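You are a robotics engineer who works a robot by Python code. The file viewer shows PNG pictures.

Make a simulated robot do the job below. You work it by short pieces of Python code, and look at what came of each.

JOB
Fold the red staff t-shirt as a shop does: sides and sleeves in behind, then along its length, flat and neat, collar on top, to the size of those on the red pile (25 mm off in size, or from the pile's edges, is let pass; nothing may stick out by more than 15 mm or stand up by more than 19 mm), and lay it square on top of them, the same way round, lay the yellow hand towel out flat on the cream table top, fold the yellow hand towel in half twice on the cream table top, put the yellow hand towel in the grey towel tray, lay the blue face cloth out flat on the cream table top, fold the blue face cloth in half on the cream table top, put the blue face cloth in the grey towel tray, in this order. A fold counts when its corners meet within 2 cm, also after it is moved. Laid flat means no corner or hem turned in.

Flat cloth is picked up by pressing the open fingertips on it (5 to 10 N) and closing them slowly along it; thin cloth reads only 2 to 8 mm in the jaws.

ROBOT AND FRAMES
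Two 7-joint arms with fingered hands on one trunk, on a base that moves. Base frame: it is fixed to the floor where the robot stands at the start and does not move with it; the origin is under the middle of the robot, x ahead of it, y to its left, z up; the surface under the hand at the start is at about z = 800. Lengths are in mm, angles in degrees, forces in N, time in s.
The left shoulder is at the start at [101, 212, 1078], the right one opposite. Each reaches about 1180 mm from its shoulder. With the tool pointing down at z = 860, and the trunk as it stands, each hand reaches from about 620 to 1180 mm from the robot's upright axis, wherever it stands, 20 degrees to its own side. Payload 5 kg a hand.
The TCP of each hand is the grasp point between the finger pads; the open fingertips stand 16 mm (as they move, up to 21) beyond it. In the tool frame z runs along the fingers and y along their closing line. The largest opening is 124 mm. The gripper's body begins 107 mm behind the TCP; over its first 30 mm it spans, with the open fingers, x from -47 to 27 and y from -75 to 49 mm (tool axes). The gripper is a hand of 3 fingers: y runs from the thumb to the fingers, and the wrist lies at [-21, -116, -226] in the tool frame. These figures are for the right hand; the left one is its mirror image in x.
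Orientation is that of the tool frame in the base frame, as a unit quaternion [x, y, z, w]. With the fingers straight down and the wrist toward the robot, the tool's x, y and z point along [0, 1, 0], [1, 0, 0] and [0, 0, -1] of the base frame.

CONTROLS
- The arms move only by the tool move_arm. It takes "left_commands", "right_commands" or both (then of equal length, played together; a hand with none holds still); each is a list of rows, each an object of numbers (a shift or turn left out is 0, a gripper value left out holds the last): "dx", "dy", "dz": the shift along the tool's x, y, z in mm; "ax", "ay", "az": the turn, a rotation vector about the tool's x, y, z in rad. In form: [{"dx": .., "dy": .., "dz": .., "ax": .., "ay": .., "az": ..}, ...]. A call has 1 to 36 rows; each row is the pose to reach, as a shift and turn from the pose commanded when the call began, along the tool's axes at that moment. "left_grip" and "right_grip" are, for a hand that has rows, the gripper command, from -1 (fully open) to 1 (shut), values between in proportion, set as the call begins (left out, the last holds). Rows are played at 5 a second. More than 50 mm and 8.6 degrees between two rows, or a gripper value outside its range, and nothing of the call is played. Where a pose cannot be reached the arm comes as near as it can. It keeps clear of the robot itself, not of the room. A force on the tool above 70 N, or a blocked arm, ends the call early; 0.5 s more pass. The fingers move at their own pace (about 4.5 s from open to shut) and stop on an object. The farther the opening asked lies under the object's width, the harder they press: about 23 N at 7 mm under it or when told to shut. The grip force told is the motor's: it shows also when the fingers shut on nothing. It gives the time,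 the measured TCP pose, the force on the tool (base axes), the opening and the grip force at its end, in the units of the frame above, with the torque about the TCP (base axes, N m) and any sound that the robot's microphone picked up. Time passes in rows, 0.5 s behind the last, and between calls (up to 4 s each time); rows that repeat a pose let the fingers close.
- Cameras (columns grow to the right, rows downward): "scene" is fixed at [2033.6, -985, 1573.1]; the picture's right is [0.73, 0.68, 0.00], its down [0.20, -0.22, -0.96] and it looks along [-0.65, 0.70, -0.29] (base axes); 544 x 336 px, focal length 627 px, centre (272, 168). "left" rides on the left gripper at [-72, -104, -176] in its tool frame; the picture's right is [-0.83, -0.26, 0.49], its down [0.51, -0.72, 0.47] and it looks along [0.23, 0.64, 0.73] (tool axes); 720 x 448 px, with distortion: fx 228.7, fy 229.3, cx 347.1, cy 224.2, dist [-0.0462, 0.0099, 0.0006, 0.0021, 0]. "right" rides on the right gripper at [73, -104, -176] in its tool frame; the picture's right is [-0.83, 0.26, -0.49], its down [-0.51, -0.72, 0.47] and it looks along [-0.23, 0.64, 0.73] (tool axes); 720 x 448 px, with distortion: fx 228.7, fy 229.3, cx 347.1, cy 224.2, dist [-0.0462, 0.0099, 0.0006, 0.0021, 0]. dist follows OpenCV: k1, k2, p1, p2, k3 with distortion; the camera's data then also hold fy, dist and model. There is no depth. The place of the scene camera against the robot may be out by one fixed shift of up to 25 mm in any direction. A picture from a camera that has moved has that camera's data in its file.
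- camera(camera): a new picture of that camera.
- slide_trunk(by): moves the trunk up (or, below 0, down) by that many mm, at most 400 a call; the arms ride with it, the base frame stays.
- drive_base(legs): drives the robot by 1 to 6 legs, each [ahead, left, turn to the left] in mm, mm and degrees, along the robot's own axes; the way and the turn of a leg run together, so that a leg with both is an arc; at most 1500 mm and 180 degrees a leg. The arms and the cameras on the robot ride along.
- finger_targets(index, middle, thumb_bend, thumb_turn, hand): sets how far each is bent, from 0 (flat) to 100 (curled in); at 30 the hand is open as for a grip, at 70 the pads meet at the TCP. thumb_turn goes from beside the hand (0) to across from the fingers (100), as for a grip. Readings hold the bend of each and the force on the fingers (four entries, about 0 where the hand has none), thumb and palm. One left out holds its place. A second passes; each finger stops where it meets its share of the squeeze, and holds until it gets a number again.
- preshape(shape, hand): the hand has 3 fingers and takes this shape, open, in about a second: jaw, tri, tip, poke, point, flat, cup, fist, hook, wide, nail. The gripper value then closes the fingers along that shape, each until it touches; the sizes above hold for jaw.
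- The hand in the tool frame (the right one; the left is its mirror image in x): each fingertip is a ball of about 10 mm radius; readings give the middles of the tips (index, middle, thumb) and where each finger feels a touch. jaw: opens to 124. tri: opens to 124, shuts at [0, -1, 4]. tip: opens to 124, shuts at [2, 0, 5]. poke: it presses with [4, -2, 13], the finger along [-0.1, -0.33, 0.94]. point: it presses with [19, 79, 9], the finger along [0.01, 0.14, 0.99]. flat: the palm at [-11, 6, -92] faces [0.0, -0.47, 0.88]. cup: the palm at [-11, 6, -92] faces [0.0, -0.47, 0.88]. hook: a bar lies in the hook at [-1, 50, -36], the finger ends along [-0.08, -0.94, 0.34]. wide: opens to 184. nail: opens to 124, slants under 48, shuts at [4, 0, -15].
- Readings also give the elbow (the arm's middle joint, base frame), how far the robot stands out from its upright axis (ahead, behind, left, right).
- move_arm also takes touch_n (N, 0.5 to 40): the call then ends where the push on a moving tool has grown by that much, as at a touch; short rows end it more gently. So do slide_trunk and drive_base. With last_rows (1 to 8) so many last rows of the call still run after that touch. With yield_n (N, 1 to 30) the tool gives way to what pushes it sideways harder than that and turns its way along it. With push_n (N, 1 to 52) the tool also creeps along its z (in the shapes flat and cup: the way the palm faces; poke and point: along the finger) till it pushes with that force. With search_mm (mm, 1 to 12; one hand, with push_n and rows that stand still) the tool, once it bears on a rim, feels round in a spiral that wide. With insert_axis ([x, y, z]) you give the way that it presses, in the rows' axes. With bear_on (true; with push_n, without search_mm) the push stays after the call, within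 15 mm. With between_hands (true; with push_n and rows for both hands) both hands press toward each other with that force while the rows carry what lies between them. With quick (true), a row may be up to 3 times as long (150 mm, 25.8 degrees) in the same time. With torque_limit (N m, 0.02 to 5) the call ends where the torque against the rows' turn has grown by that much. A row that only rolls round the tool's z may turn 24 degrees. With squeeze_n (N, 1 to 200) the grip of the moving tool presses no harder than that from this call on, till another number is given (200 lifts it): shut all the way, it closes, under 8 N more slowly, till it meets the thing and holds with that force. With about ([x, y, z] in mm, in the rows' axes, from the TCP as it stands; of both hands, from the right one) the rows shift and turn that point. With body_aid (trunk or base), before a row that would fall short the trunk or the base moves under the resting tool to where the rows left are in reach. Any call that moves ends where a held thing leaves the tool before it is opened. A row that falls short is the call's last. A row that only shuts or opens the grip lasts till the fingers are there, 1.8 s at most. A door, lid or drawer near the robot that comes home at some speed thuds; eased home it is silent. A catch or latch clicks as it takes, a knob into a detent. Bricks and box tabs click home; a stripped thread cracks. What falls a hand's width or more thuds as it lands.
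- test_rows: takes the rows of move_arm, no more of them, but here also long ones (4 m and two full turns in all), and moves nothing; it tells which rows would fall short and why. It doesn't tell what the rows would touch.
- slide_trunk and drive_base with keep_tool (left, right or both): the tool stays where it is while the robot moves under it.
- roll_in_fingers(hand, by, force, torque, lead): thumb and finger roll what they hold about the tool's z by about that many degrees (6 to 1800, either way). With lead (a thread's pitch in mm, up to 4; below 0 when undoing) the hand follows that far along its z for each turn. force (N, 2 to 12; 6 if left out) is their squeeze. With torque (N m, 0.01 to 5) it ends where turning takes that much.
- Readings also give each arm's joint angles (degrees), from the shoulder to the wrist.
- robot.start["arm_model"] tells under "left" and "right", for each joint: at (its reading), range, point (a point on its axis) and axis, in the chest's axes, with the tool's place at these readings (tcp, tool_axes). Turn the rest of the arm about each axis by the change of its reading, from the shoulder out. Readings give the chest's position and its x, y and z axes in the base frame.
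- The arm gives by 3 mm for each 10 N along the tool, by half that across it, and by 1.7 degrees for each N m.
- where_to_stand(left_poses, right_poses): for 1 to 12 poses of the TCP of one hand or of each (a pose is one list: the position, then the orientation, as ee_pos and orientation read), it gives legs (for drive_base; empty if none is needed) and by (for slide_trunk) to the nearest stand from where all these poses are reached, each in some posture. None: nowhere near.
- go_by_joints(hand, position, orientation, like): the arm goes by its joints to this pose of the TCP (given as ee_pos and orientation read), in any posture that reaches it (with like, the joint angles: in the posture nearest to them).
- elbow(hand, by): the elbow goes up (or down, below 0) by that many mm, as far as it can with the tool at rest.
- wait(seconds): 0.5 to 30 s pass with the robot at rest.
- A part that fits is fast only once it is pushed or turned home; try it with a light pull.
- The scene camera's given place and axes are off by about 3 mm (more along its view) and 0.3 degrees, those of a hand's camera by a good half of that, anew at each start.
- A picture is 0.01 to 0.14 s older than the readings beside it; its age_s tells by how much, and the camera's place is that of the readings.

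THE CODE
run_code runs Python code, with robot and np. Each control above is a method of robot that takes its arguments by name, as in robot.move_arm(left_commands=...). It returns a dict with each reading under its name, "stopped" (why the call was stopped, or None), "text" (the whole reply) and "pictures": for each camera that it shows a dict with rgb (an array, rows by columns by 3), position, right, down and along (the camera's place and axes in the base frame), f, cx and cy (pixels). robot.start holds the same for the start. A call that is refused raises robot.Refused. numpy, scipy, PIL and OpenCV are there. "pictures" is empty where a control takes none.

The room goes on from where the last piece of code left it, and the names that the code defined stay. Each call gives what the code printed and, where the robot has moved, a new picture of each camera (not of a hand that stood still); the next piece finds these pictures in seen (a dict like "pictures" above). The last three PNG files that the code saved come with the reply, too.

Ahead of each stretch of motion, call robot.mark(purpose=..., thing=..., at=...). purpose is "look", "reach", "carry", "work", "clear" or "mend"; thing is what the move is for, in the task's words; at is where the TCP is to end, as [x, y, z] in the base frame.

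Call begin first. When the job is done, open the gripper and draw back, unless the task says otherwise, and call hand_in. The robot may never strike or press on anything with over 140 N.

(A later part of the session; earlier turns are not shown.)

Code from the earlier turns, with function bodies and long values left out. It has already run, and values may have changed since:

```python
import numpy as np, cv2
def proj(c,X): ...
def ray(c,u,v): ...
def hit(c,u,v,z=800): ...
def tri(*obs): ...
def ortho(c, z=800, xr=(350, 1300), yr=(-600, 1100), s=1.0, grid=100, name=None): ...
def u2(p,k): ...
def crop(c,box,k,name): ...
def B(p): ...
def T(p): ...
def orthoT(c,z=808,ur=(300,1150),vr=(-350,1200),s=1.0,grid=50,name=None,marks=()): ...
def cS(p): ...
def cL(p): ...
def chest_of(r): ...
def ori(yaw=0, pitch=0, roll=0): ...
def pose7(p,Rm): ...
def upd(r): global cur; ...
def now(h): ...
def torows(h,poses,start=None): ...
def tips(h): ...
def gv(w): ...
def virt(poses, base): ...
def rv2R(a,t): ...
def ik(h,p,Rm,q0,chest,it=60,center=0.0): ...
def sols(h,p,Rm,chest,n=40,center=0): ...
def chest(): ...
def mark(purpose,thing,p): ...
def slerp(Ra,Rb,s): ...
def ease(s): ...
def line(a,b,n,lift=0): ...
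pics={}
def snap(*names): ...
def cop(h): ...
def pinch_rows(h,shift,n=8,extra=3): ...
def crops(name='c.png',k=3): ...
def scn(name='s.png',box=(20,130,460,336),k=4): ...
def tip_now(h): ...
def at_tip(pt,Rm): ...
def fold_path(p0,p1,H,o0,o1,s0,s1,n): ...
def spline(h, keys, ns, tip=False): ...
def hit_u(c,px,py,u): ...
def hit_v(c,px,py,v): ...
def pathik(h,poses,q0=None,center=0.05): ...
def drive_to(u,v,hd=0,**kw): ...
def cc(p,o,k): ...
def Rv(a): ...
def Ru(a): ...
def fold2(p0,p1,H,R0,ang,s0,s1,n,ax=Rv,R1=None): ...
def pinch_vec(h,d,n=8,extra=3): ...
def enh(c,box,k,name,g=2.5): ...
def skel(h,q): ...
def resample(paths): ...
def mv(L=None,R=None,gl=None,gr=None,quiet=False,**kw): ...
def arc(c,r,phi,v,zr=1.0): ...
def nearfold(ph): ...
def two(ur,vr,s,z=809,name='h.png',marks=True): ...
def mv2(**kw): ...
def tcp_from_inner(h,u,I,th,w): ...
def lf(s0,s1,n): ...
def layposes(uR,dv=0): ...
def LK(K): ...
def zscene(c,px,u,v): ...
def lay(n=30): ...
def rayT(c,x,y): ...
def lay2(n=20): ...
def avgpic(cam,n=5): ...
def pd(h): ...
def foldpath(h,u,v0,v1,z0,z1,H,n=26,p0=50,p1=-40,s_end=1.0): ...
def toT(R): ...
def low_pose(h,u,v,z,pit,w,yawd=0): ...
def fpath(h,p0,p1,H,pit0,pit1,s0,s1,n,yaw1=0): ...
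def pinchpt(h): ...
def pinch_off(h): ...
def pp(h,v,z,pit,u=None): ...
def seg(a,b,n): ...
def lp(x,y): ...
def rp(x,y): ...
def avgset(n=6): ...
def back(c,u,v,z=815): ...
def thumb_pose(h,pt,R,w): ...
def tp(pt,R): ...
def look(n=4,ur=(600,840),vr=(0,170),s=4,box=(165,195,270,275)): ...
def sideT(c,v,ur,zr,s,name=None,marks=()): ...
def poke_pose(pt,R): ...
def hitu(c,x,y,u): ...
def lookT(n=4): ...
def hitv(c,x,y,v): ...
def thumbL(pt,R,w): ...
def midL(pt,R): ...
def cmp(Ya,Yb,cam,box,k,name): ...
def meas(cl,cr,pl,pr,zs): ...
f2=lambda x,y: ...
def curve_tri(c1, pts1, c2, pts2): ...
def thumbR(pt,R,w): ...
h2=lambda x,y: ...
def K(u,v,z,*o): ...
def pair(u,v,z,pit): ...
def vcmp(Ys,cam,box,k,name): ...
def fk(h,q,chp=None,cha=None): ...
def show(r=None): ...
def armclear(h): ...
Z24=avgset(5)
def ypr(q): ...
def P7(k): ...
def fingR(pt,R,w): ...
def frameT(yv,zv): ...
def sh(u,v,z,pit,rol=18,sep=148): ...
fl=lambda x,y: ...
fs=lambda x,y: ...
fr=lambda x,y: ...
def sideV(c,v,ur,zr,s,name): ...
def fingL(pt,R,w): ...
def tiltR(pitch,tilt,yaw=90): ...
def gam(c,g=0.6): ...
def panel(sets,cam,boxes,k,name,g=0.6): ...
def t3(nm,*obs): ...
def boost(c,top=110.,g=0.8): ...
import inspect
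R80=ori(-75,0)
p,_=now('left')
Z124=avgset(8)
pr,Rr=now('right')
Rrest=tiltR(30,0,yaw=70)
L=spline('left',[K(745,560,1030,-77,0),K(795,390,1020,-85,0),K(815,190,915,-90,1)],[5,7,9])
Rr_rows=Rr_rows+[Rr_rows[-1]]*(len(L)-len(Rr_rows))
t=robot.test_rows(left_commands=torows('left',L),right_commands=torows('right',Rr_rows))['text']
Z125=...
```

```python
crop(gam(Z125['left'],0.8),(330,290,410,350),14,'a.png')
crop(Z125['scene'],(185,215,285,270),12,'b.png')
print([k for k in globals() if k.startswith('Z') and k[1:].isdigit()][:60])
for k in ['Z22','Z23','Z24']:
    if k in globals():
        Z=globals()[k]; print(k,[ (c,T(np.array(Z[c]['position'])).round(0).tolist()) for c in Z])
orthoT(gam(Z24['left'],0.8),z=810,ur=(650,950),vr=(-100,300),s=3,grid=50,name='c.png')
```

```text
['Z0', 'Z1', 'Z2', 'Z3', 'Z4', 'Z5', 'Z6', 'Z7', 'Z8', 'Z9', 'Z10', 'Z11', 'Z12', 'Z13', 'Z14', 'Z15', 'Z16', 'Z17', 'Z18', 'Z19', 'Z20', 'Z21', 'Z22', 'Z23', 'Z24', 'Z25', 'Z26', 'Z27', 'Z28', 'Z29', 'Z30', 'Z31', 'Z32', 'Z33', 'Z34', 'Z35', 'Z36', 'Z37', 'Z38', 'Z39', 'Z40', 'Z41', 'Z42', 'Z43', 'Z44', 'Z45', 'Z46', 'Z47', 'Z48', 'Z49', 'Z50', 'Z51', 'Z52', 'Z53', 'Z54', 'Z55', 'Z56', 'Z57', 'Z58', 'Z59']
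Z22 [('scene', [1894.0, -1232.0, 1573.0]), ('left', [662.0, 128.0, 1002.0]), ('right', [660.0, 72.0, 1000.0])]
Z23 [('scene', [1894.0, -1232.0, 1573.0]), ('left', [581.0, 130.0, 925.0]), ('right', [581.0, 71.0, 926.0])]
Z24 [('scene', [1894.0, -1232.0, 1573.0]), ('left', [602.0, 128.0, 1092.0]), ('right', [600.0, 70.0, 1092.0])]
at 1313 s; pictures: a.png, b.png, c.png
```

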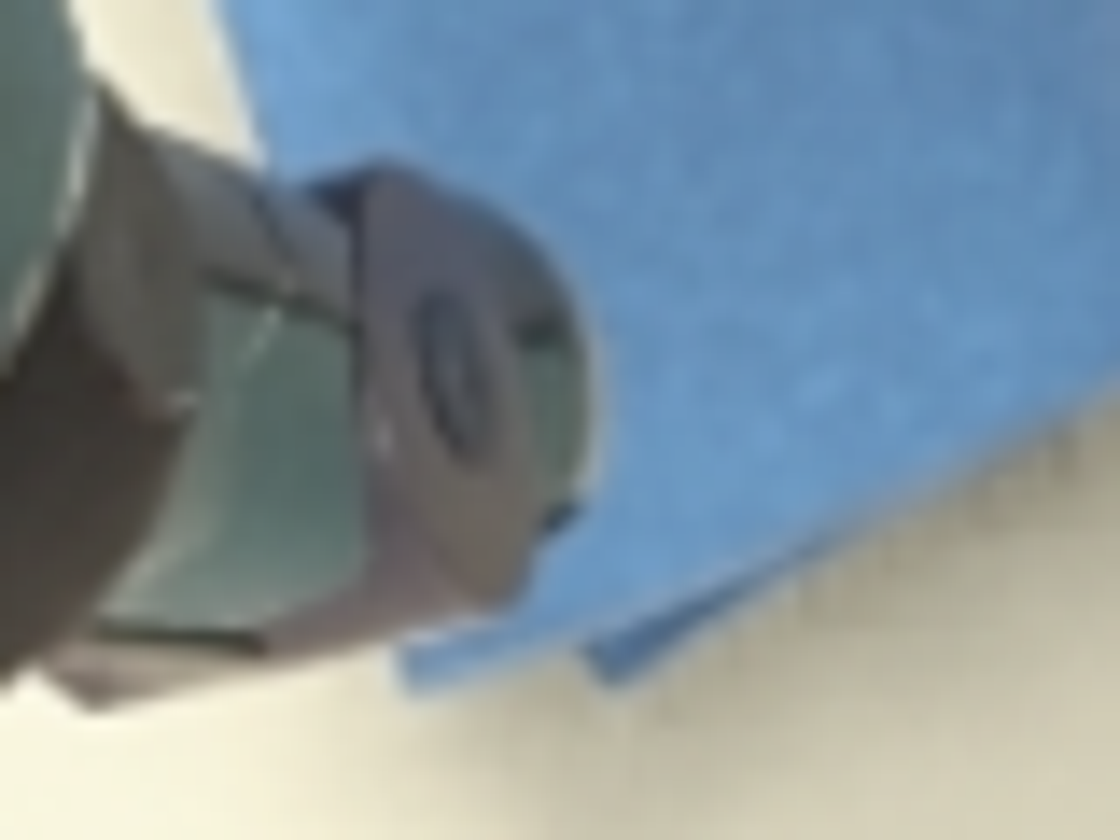

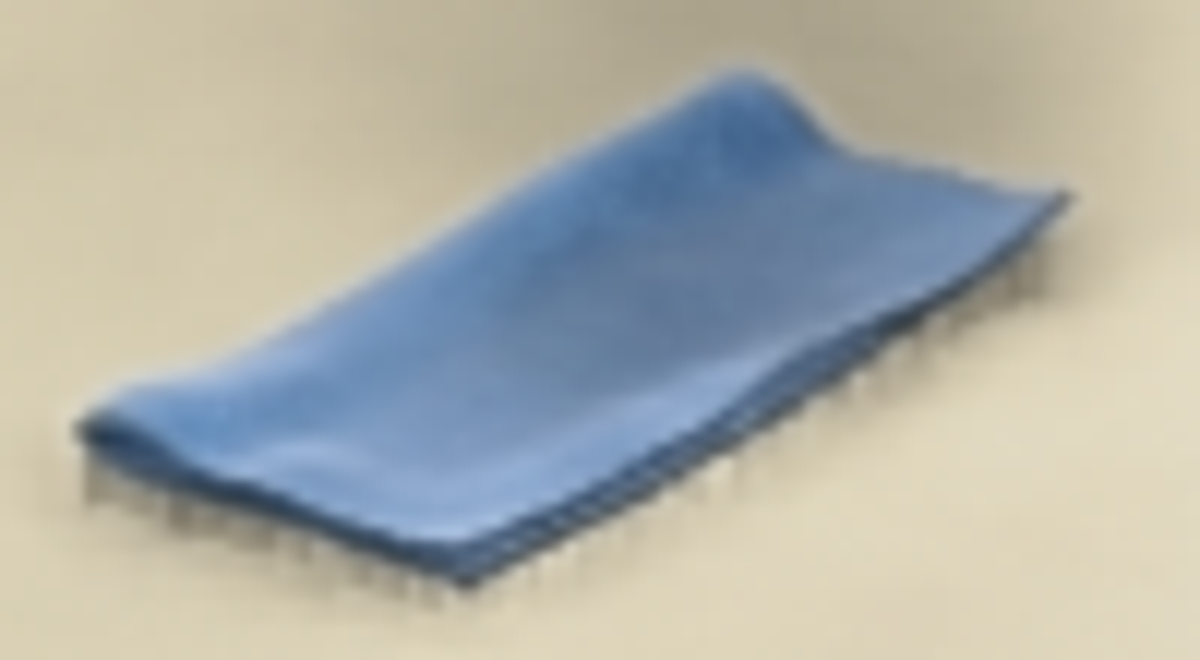

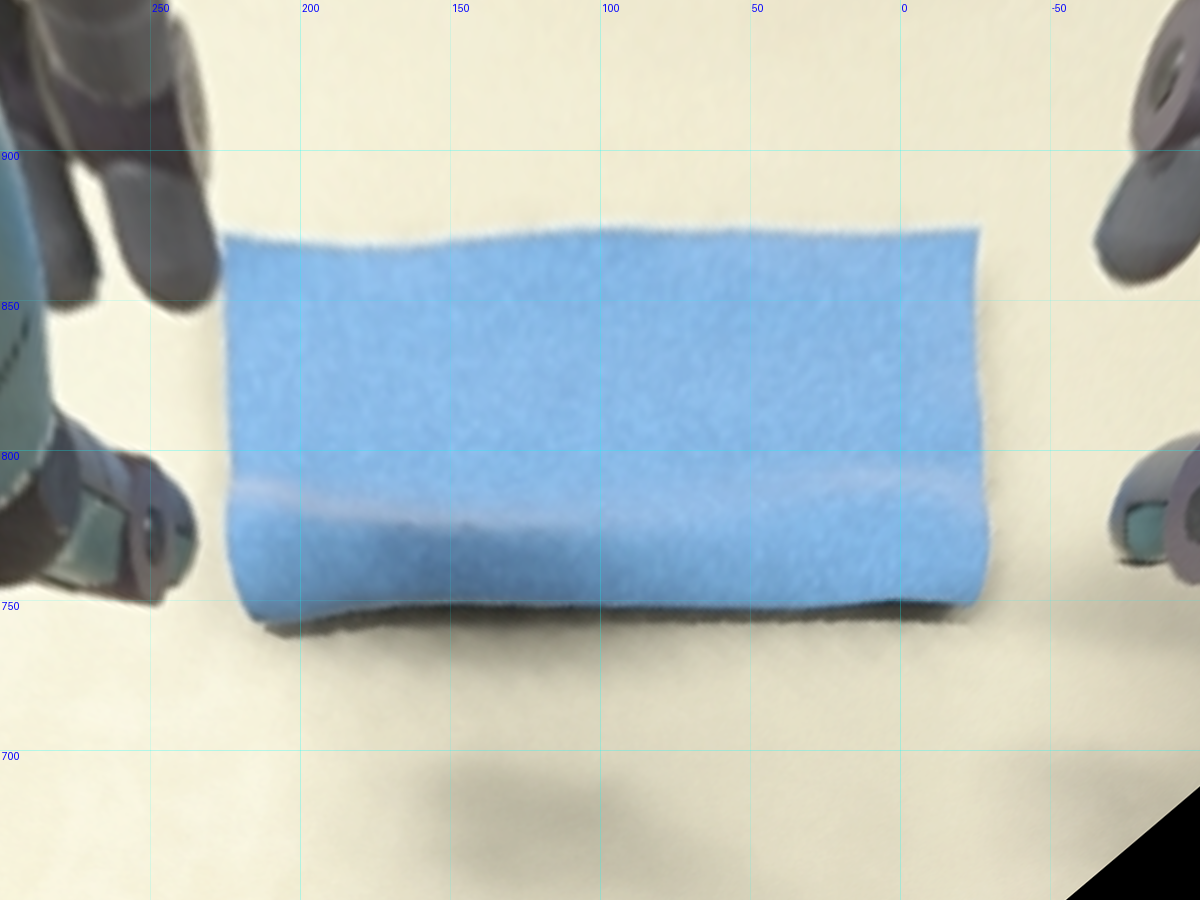

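```python
R90=ori(-90,1)
L=spline('left',[K(775,174,868,-90,1),K(769,170,834,-90,1)],[4,4])
print(robot.test_rows(left_commands=torows('left',L+[K(754,170,834,-90,1)]))['text'][:200])
mark('work','blue face cloth',np.array([755,170,834]))
mv(L=L,touch_n=3)
print(armclear('left'))
Z126=avgset(6); pics.update(Z126)
p,_=now('left')
mv(L=seg((p,R90),p+np.array([-12,0,0]),4),touch_n=3)
Z127=avgset(6); pics.update(Z127)
print(np.round(tips('left'),1))
orthoT(gam(Z126['left'],0.8),z=808,ur=(700,920),vr=(-60,280),s=3.6,grid=20,name='a.png')
orthoT(gam(Z127['left'],0.8),z=808,ur=(700,920),vr=(-60,280),s=3.6,grid=20,name='b.png')
crop(Z127['scene'],(185,205,285,270),12,'c.png')
```

```text
every row is in reach
left fingertips at the last pose, as now bent (base frame): [[723.0, 224.0, 829.0], [748.0, 226.0, 829.0], [724.0, 302.0, 829.0]]
t 1317.9 stopped: None
  left [769.5 169.9 833.7] F [0.4, 0.2, -0.8] w 53.6 g 0.0 q [83, -9, -85, 40, 99, -52, -54] elb [ 489.  597. 1160.]
  right [ 599.8 -109.8  980.9] F [0.0, -0.7, 0.8] w 58.0 g 0.0 q [45, 78, -42, 68, 154, -78, -102] elb [ 144. -180. 1241.]
[([489.0, 596.0], 1100), ([595.0, 488.0], 1052), ([655.0, 427.0], 1032), ([706.0, 375.0], 1022), ([791.0, 288.0], 1003)]
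t 1319.1 stopped: None
  left [757.7 169.1 833.1] F [0.6, -0.1, -0.7] w 53.6 g 0.0 q [82, -7, -85, 44, 98, -51, -51] elb [ 491.  612. 1155.]
  right [ 599.8 -109.7  980.7] F [0.0, -0.5, 0.8] w 58.0 g 0.1 q [44, 78, -42, 68, 154, -78, -102] elb [ 144. -180. 1241.]
[[748.  130.2 829.1]
 [773.7 129.6 828.5]
 [758.3 207.6 828.3]]
at 1319 s; pictures: scene, left, a.png, b.png, c.png
```

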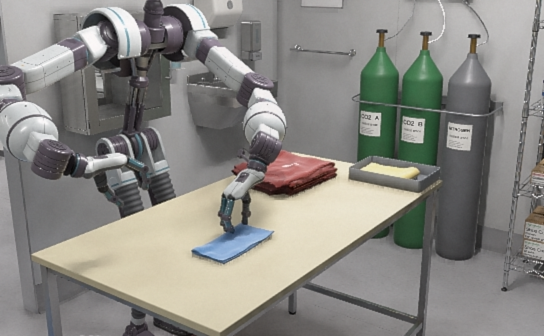

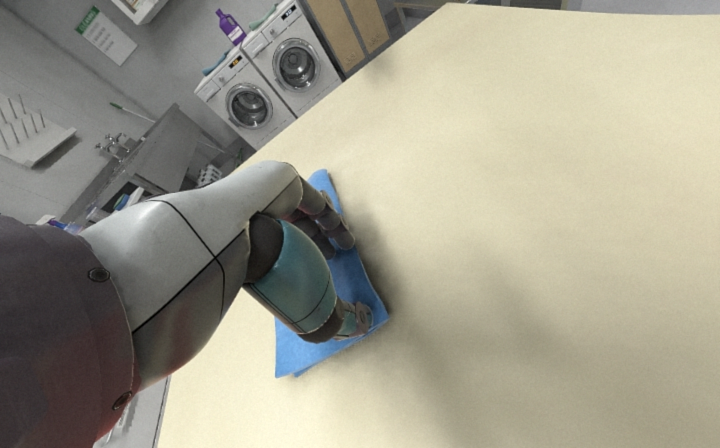

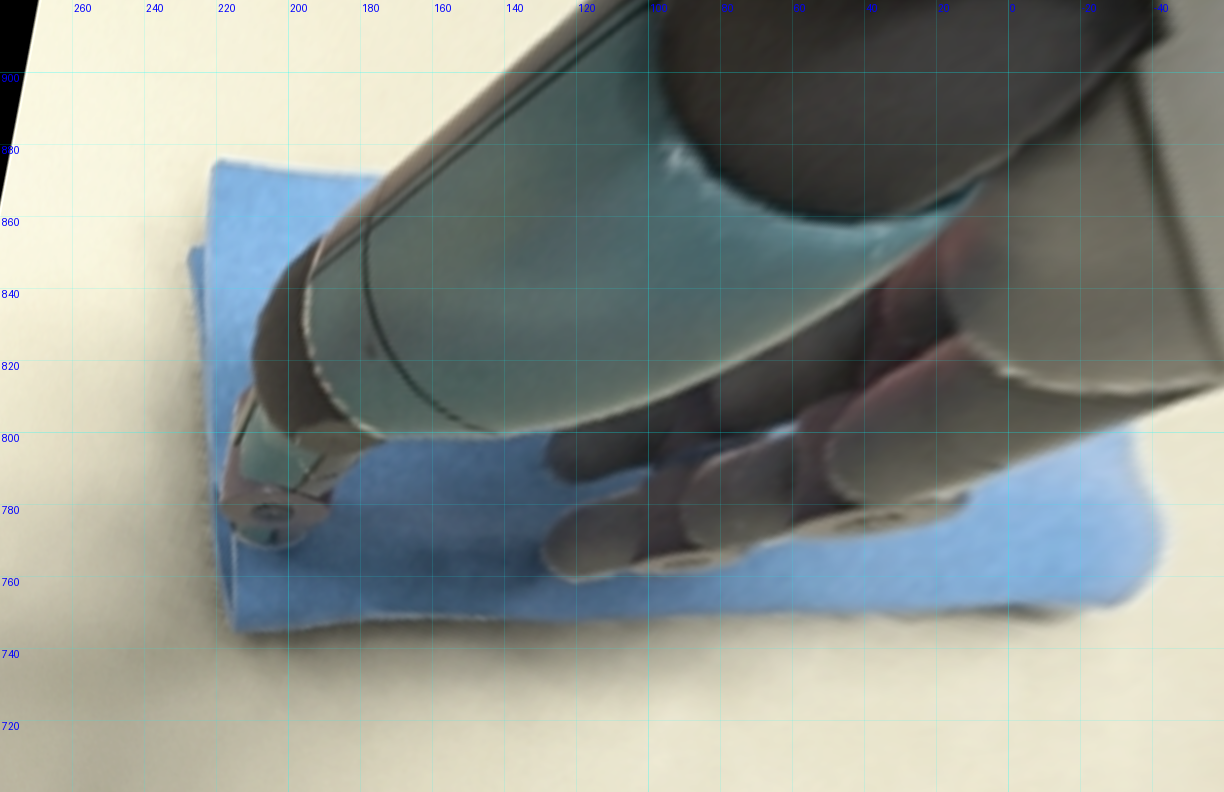

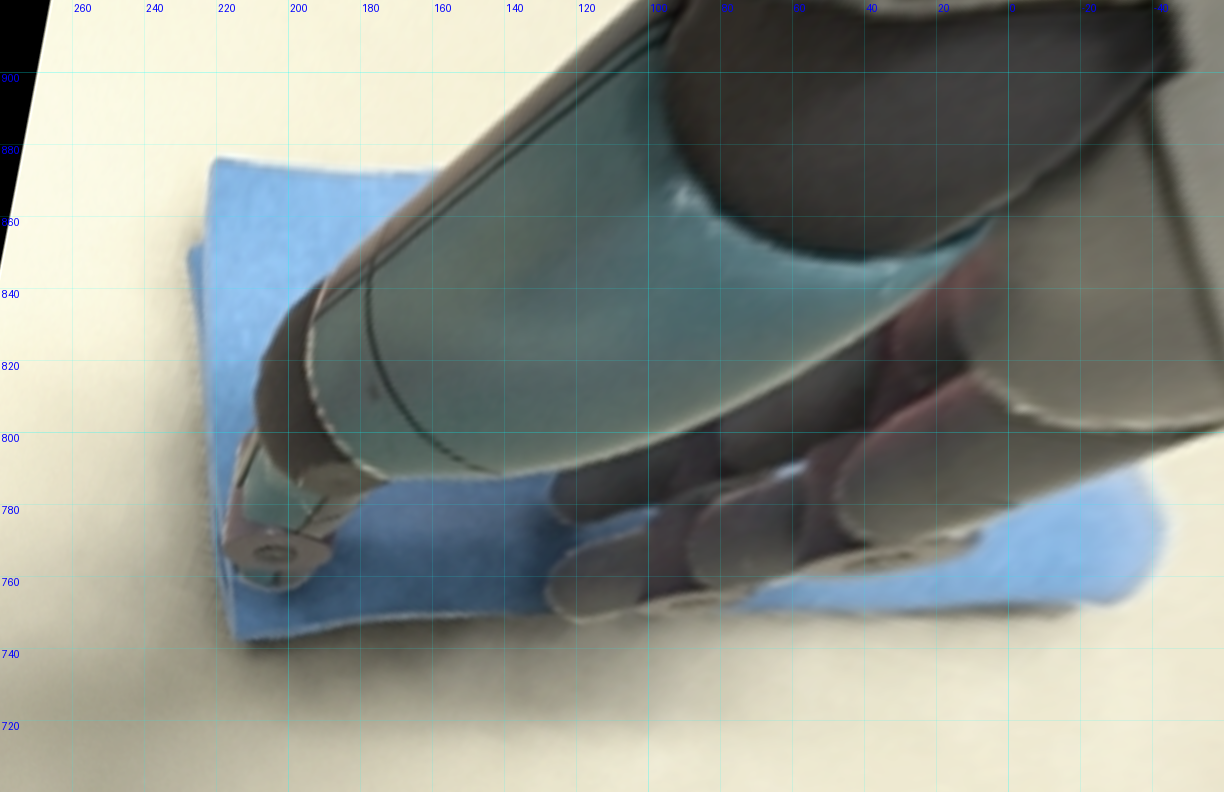

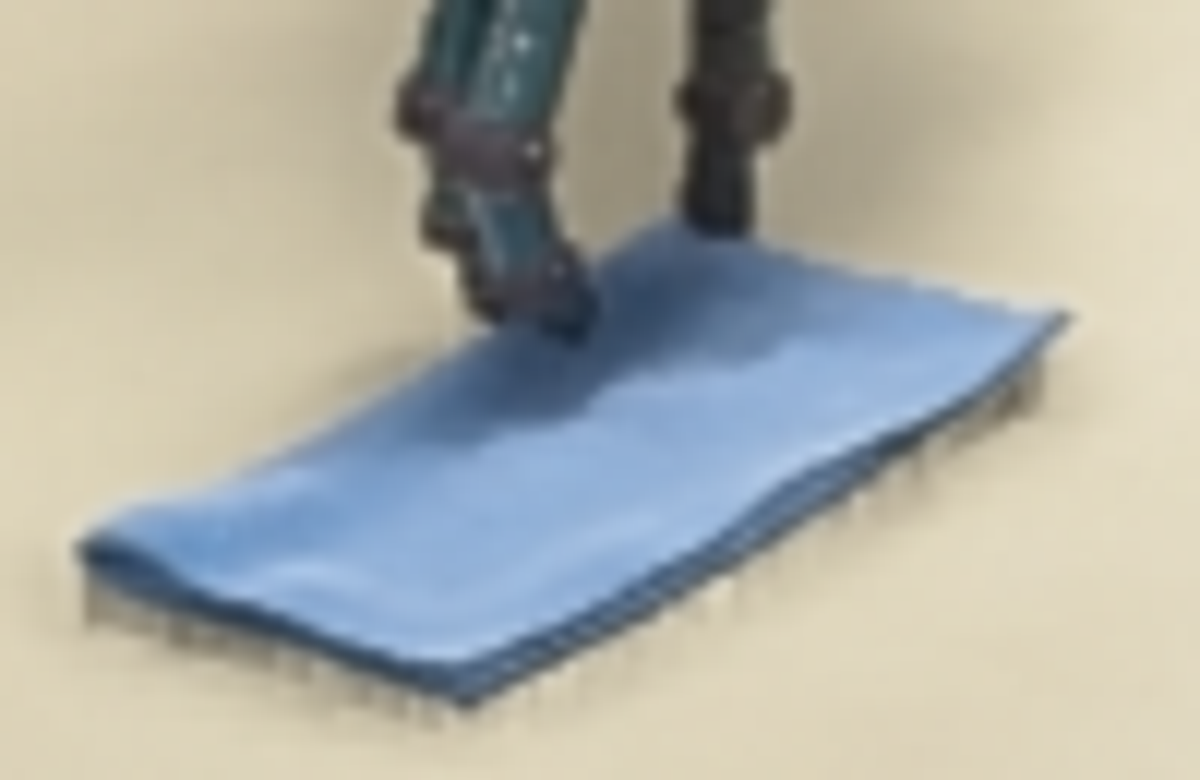

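```python
p,_=now('left')
L=[(p+np.array([du,0,dz]),R90) for du,dz in [(0,-3),(-3,-3.5),(-6,-3.5),(-9,-3.5)]]
mv(L=L,touch_n=3)
Z128=avgset(6); pics.update(Z128)
print(np.round(tips('left'),1))
orthoT(gam(Z128['left'],0.8),z=808,ur=(700,920),vr=(-60,280),s=3.6,grid=20,name='b.png')
crop(Z128['scene'],(185,205,285,270),12,'c.png')
```

```text
t 1320.4 stopped: None
  left [748.3 169.  829.7] F [0.4, -0.2, -0.8] w 53.6 g 0.0 q [82, -6, -87, 46, 98, -49, -48] elb [ 492.  618. 1156.]
  right [ 599.7 -109.8  980.4] F [-0.4, -0.6, 0.8] w 58.0 g 0.0 q [44, 77, -42, 68, 153, -78, -102] elb [ 144. -180. 1241.]
[[738.9 130.1 825.5]
 [764.6 129.7 824.8]
 [748.6 207.6 825.1]]
at 1320 s; pictures: scene, left, b.png, c.png
```

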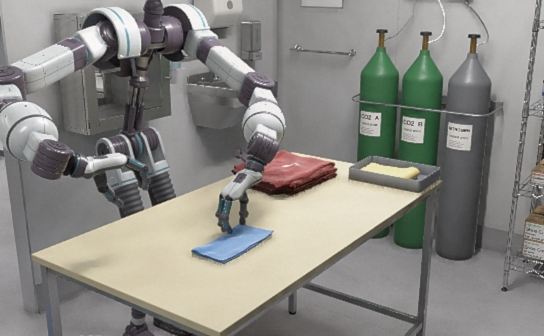

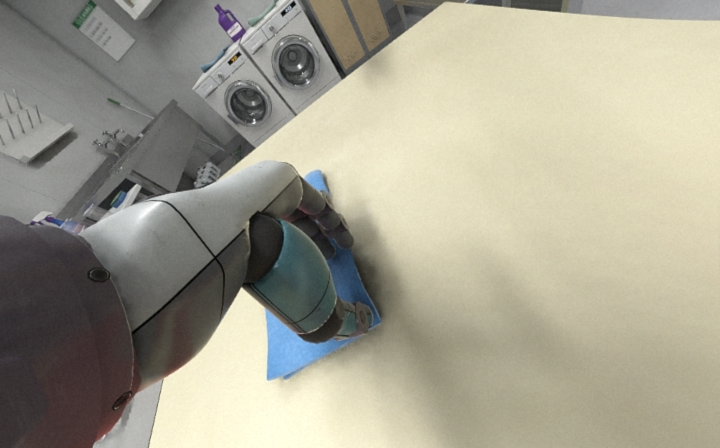

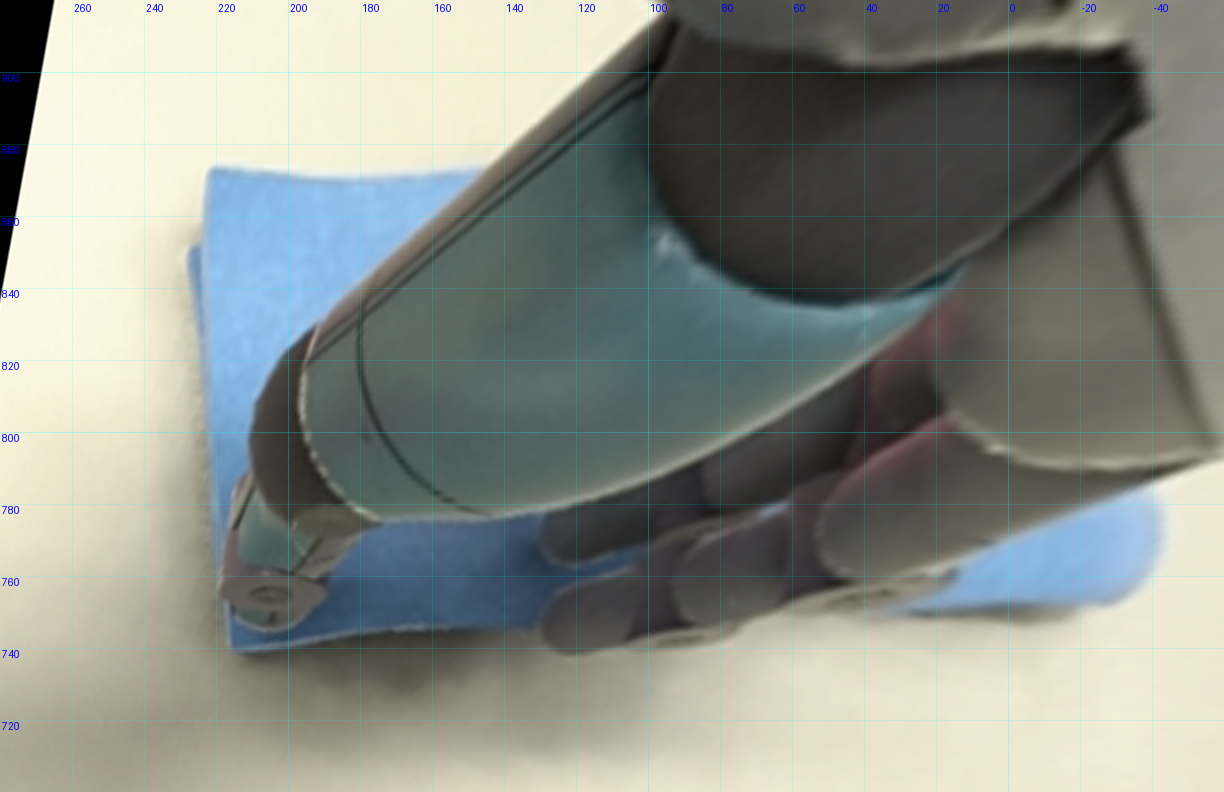

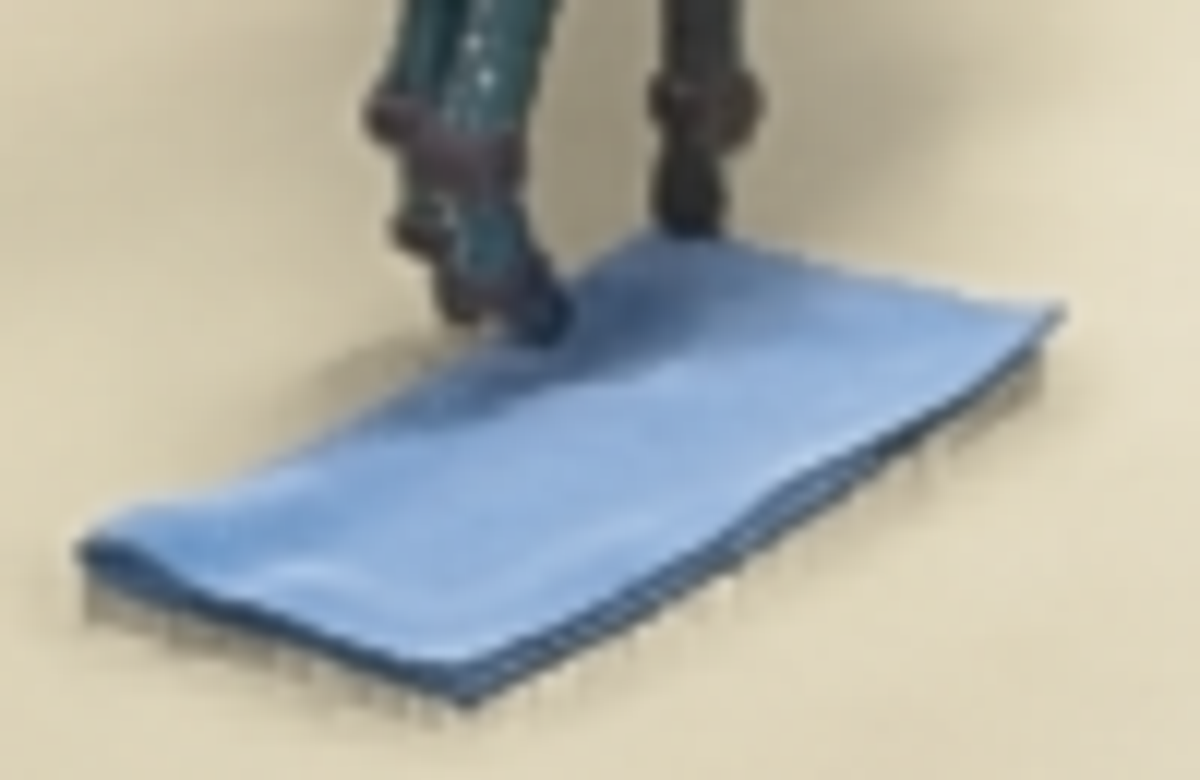

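```python
p,_=now('left')
L=[(p+np.array([0,0,10]),R90)]+spline('left',[K(750,169,852,-90,1),K(790,170,855,-90,1),K(814,170,836,-90,1)],[2,3,3])[1:]
mark('work','blue face cloth',np.array([805,170,822]))
mv(L=L)
Z129=avgset(6); pics.update(Z129)
p,_=now('left')
mv(L=seg((p,R90),np.array([814,170,818.]),9),touch_n=1.2)
print(np.round(tips('left'),1))
Z130=avgset(6); pics.update(Z130)
orthoT(gam(Z129['left'],0.8),z=808,ur=(700,920),vr=(-60,280),s=3.6,grid=20,name='a.png')
orthoT(gam(Z130['left'],0.8),z=808,ur=(700,920),vr=(-60,280),s=3.6,grid=20,name='b.png')
crop(Z130['scene'],(185,205,285,270),12,'c.png')
```

```text
t 1322.4 stopped: None
  left [811.4 171.4 838.4] F [0.1, 0.1, -0.7] w 53.6 g 0.1 q [85, -23, -77, 8, 104, -58, -74] elb [ 460.  488. 1196.]
  right [ 599.3 -109.9  980.8] F [-0.2, -0.5, 0.8] w 58.0 g 0.1 q [44, 77, -42, 68, 153, -78, -102] elb [ 144. -180. 1241.]
!! None ['left hand out of reach, approached as far as the arm can: row 8 (row 8: joint 2 at its end (1 is at the shoulder); short by 3.0 mm and 0.0 degrees)']
t 1324.4 stopped: None
  left [810.7 171.3 830.7] F [0.4, -0.1, -0.9] w 53.6 g 0.1 q [84, -23, -77, 9, 104, -57, -74] elb [ 459.  489. 1192.]
  right [ 599.7 -109.6  980.7] F [-0.2, -0.5, 0.8] w 58.0 g 0.1 q [44, 77, -42, 68, 153, -78, -102] elb [ 144. -180. 1241.]
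!! None ['left hand out of reach, approached as far as the arm can: row 5 (row 5: joint 2 at its end (1 is at the shoulder); short by 5.0 mm and 0.0 degrees)']
[[801.3 132.4 826.4]
 [827.  132.  825.8]
 [811.1 209.9 826.2]]
at 1324 s; pictures: scene, left, a.png, b.png, c.png
```

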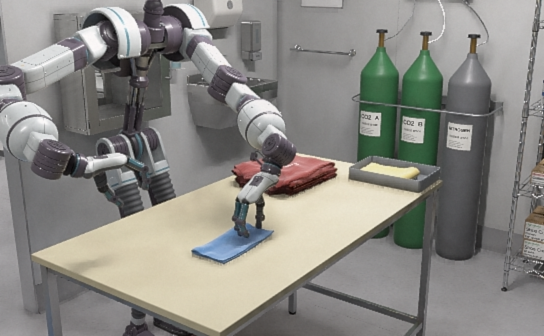

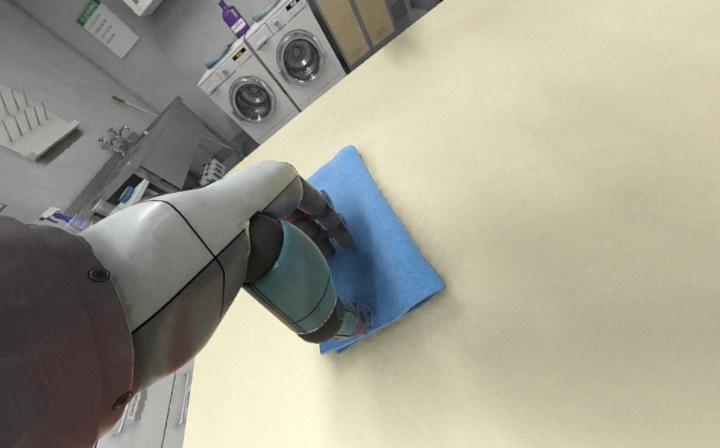

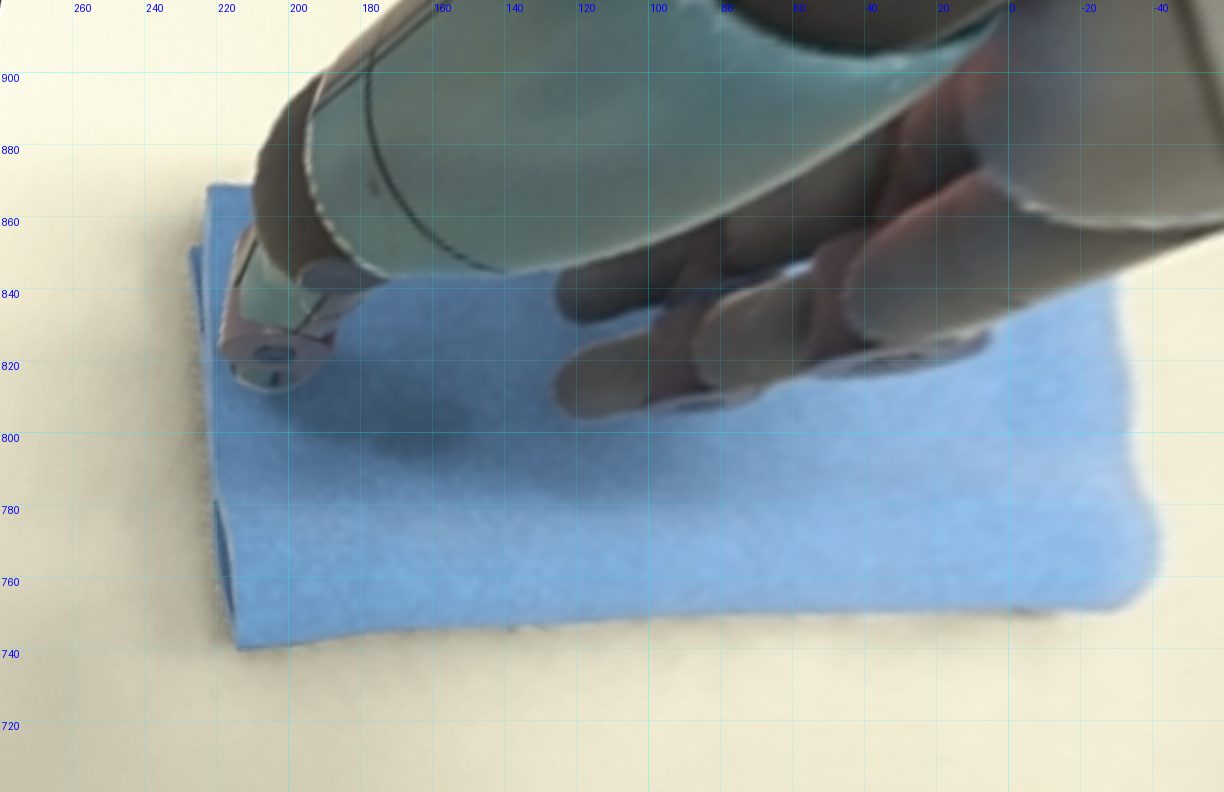

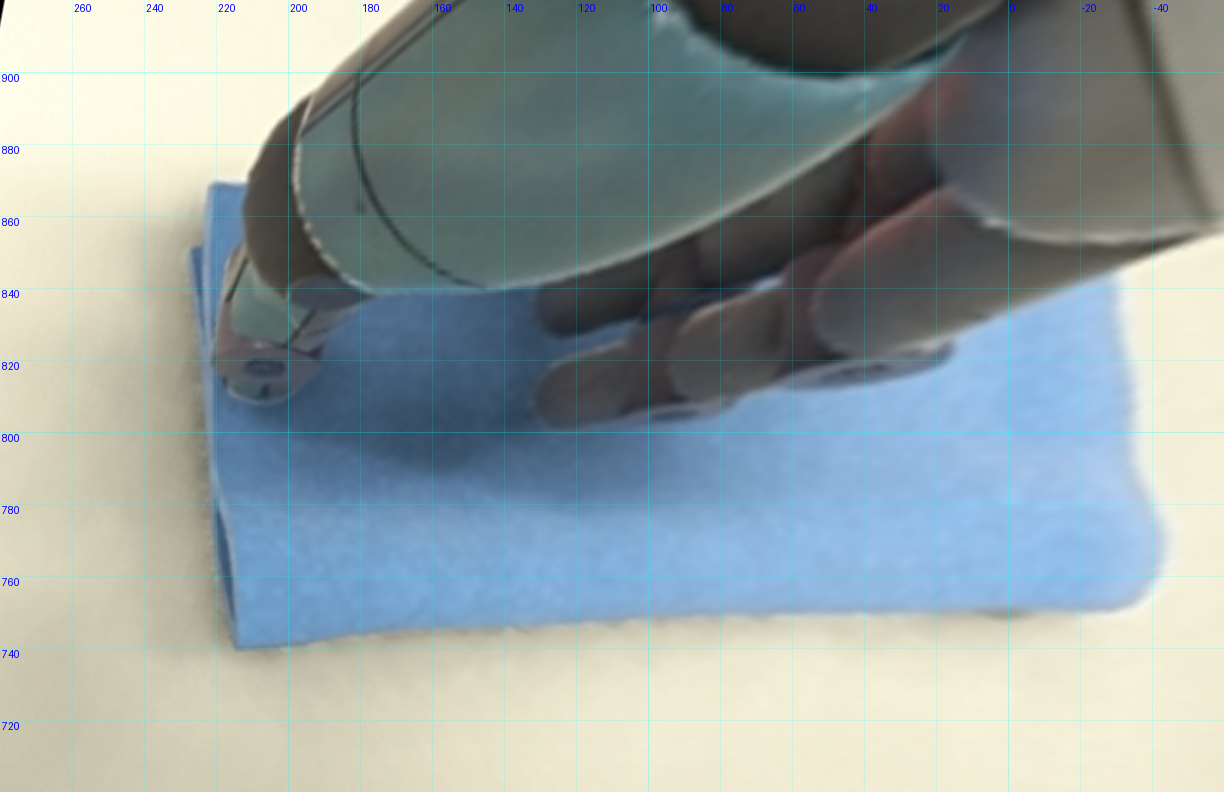

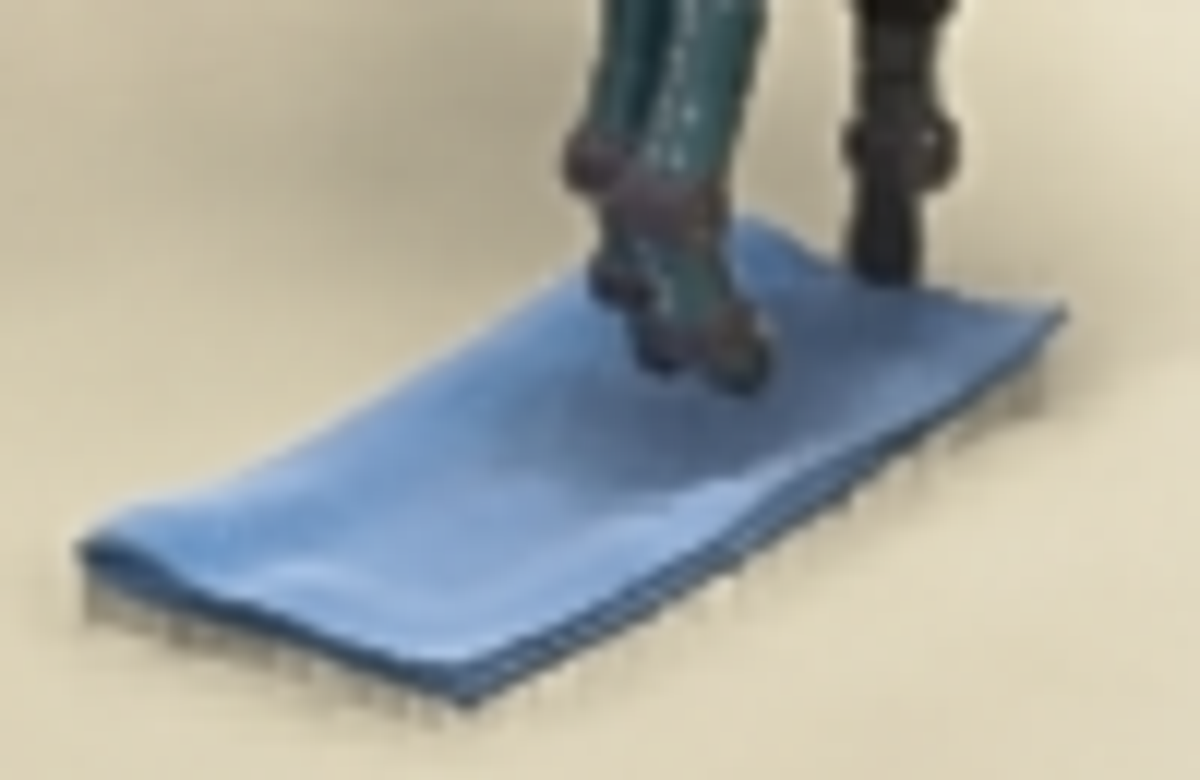

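```python
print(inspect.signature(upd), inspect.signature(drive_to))
p,_=now('left')
mark('reach','blue face cloth',np.array([806,170,822]))
mv(L=[(p+np.array([-3,0,7]),R90),(p+np.array([-5,0,14]),R90)])
r=robot.drive_base(legs=[[12,-15,-6]],keep_tool='left')
upd(r); print(r['text'][:300])
print(now('left')[0].round(1),now('right')[0].round(1))
print(armclear('left')); print(armclear('right'))
print(robot.test_rows(left_commands=torows('left',[K(812,170,830,-90,1),K(812,170,812,-90,1)]))['text'][:100])
```

```text
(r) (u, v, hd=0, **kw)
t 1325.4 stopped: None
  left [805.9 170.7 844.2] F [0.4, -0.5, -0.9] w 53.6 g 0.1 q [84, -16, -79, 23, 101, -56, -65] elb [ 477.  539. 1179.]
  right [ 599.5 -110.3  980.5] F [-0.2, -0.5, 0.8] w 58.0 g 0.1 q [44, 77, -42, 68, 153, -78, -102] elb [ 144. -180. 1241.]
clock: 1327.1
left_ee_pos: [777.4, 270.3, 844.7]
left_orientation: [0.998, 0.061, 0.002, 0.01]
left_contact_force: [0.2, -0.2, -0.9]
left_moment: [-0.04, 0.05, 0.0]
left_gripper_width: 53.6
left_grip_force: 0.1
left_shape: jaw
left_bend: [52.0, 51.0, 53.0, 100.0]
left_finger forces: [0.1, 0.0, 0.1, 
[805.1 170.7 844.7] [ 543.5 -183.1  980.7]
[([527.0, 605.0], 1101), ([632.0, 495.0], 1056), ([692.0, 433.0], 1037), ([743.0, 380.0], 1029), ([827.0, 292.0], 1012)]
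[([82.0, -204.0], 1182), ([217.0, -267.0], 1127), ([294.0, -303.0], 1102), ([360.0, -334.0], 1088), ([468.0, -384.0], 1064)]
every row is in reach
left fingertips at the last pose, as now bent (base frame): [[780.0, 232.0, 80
at 1327 s; pictures: scene, right, left
```

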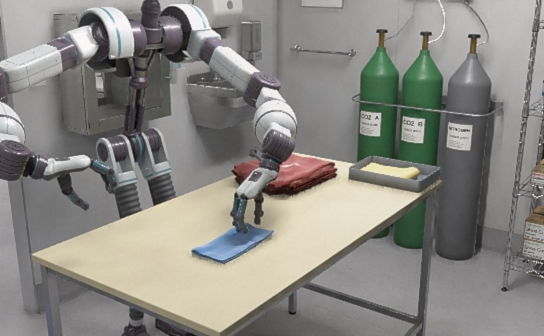

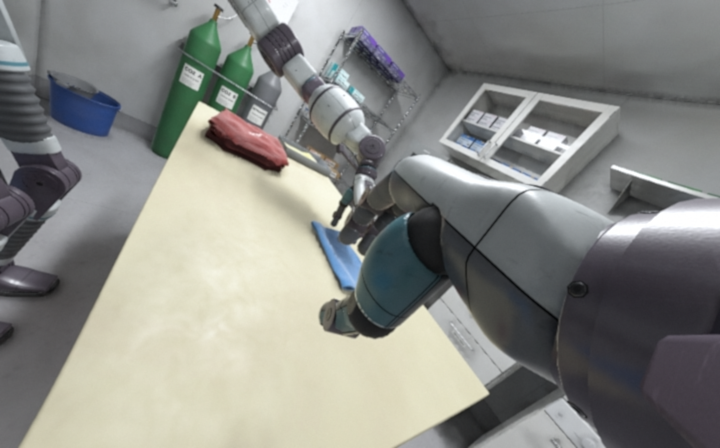

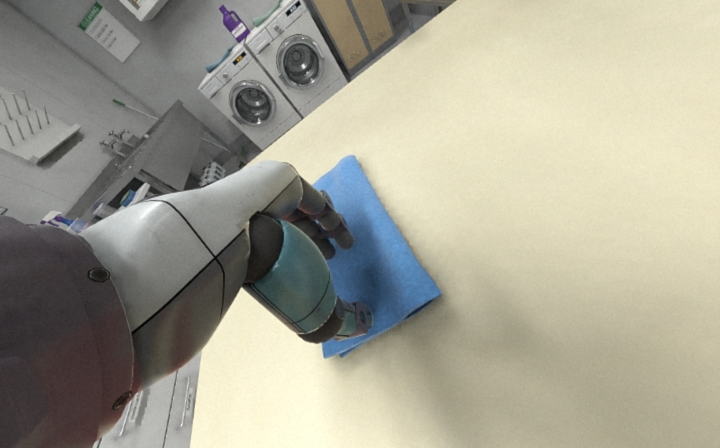

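```python
p,_=now('left')
mark('work','blue face cloth',np.array([801,170,822]))
L=[(np.array([u,170,z]),R90) for u,z in [(808,838),(810,832),(810,828),(810,826),(810,824),(810,822),(810,820),(810,818)]]
mv(L=L,touch_n=1.2)
Z131=avgset(5)
p,_=now('left')
mv(L=seg((p,R90),p+np.array([-9,0,0]),4),touch_n=3)
print(np.round(tips('left'),1))
Z132=avgset(6); pics.update(Z132)
orthoT(gam(Z131['left'],0.8),z=808,ur=(700,920),vr=(-60,280),s=3.6,grid=20,name='a.png')
orthoT(gam(Z132['left'],0.8),z=808,ur=(700,920),vr=(-60,280),s=3.6,grid=20,name='b.png')
crop(Z132['scene'],(185,205,285,270),12,'c.png')
```

```text
t 1329.1 stopped: stopped in row 7 (left hand): the force on the tool changed by as much as was asked; the commanded pose now lies on the row's line, as far along as the tool got
  left [810.5 170.4 825.3] F [0.5, -0.4, 0.3] w 56.8 g 0.0 q [82, -2, -80, 40, 98, -52, -56] elb [ 521.  588. 1153.]
  right [ 543.6 -183.   980.6] F [-0.3, -0.5, 0.3] w 58.0 g 0.1 q [44, 77, -42, 68, 153, -78, -102] elb [  83. -204. 1241.]
!! stopped in row 7 (left hand): the force on the tool changed by as much as was asked; the commanded pose now lies on the row's line, as far along as the tool got []
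t 1330.2 stopped: None
  left [801.  170.1 825.4] F [1.0, 0.0, 0.2] w 57.4 g 0.0 q [81, -1, -81, 43, 97, -52, -52] elb [ 522.  599. 1151.]
  right [ 543.5 -183.1  980.7] F [-0.4, -0.6, 0.6] w 58.0 g 0.1 q [44, 77, -42, 68, 153, -78, -102] elb [  83. -204. 1241.]
[[791.7 131.2 821.1]
 [817.4 130.8 820.3]
 [800.7 210.6 821.2]]
at 1330 s; pictures: scene, left, a.png, b.png, c.png
```

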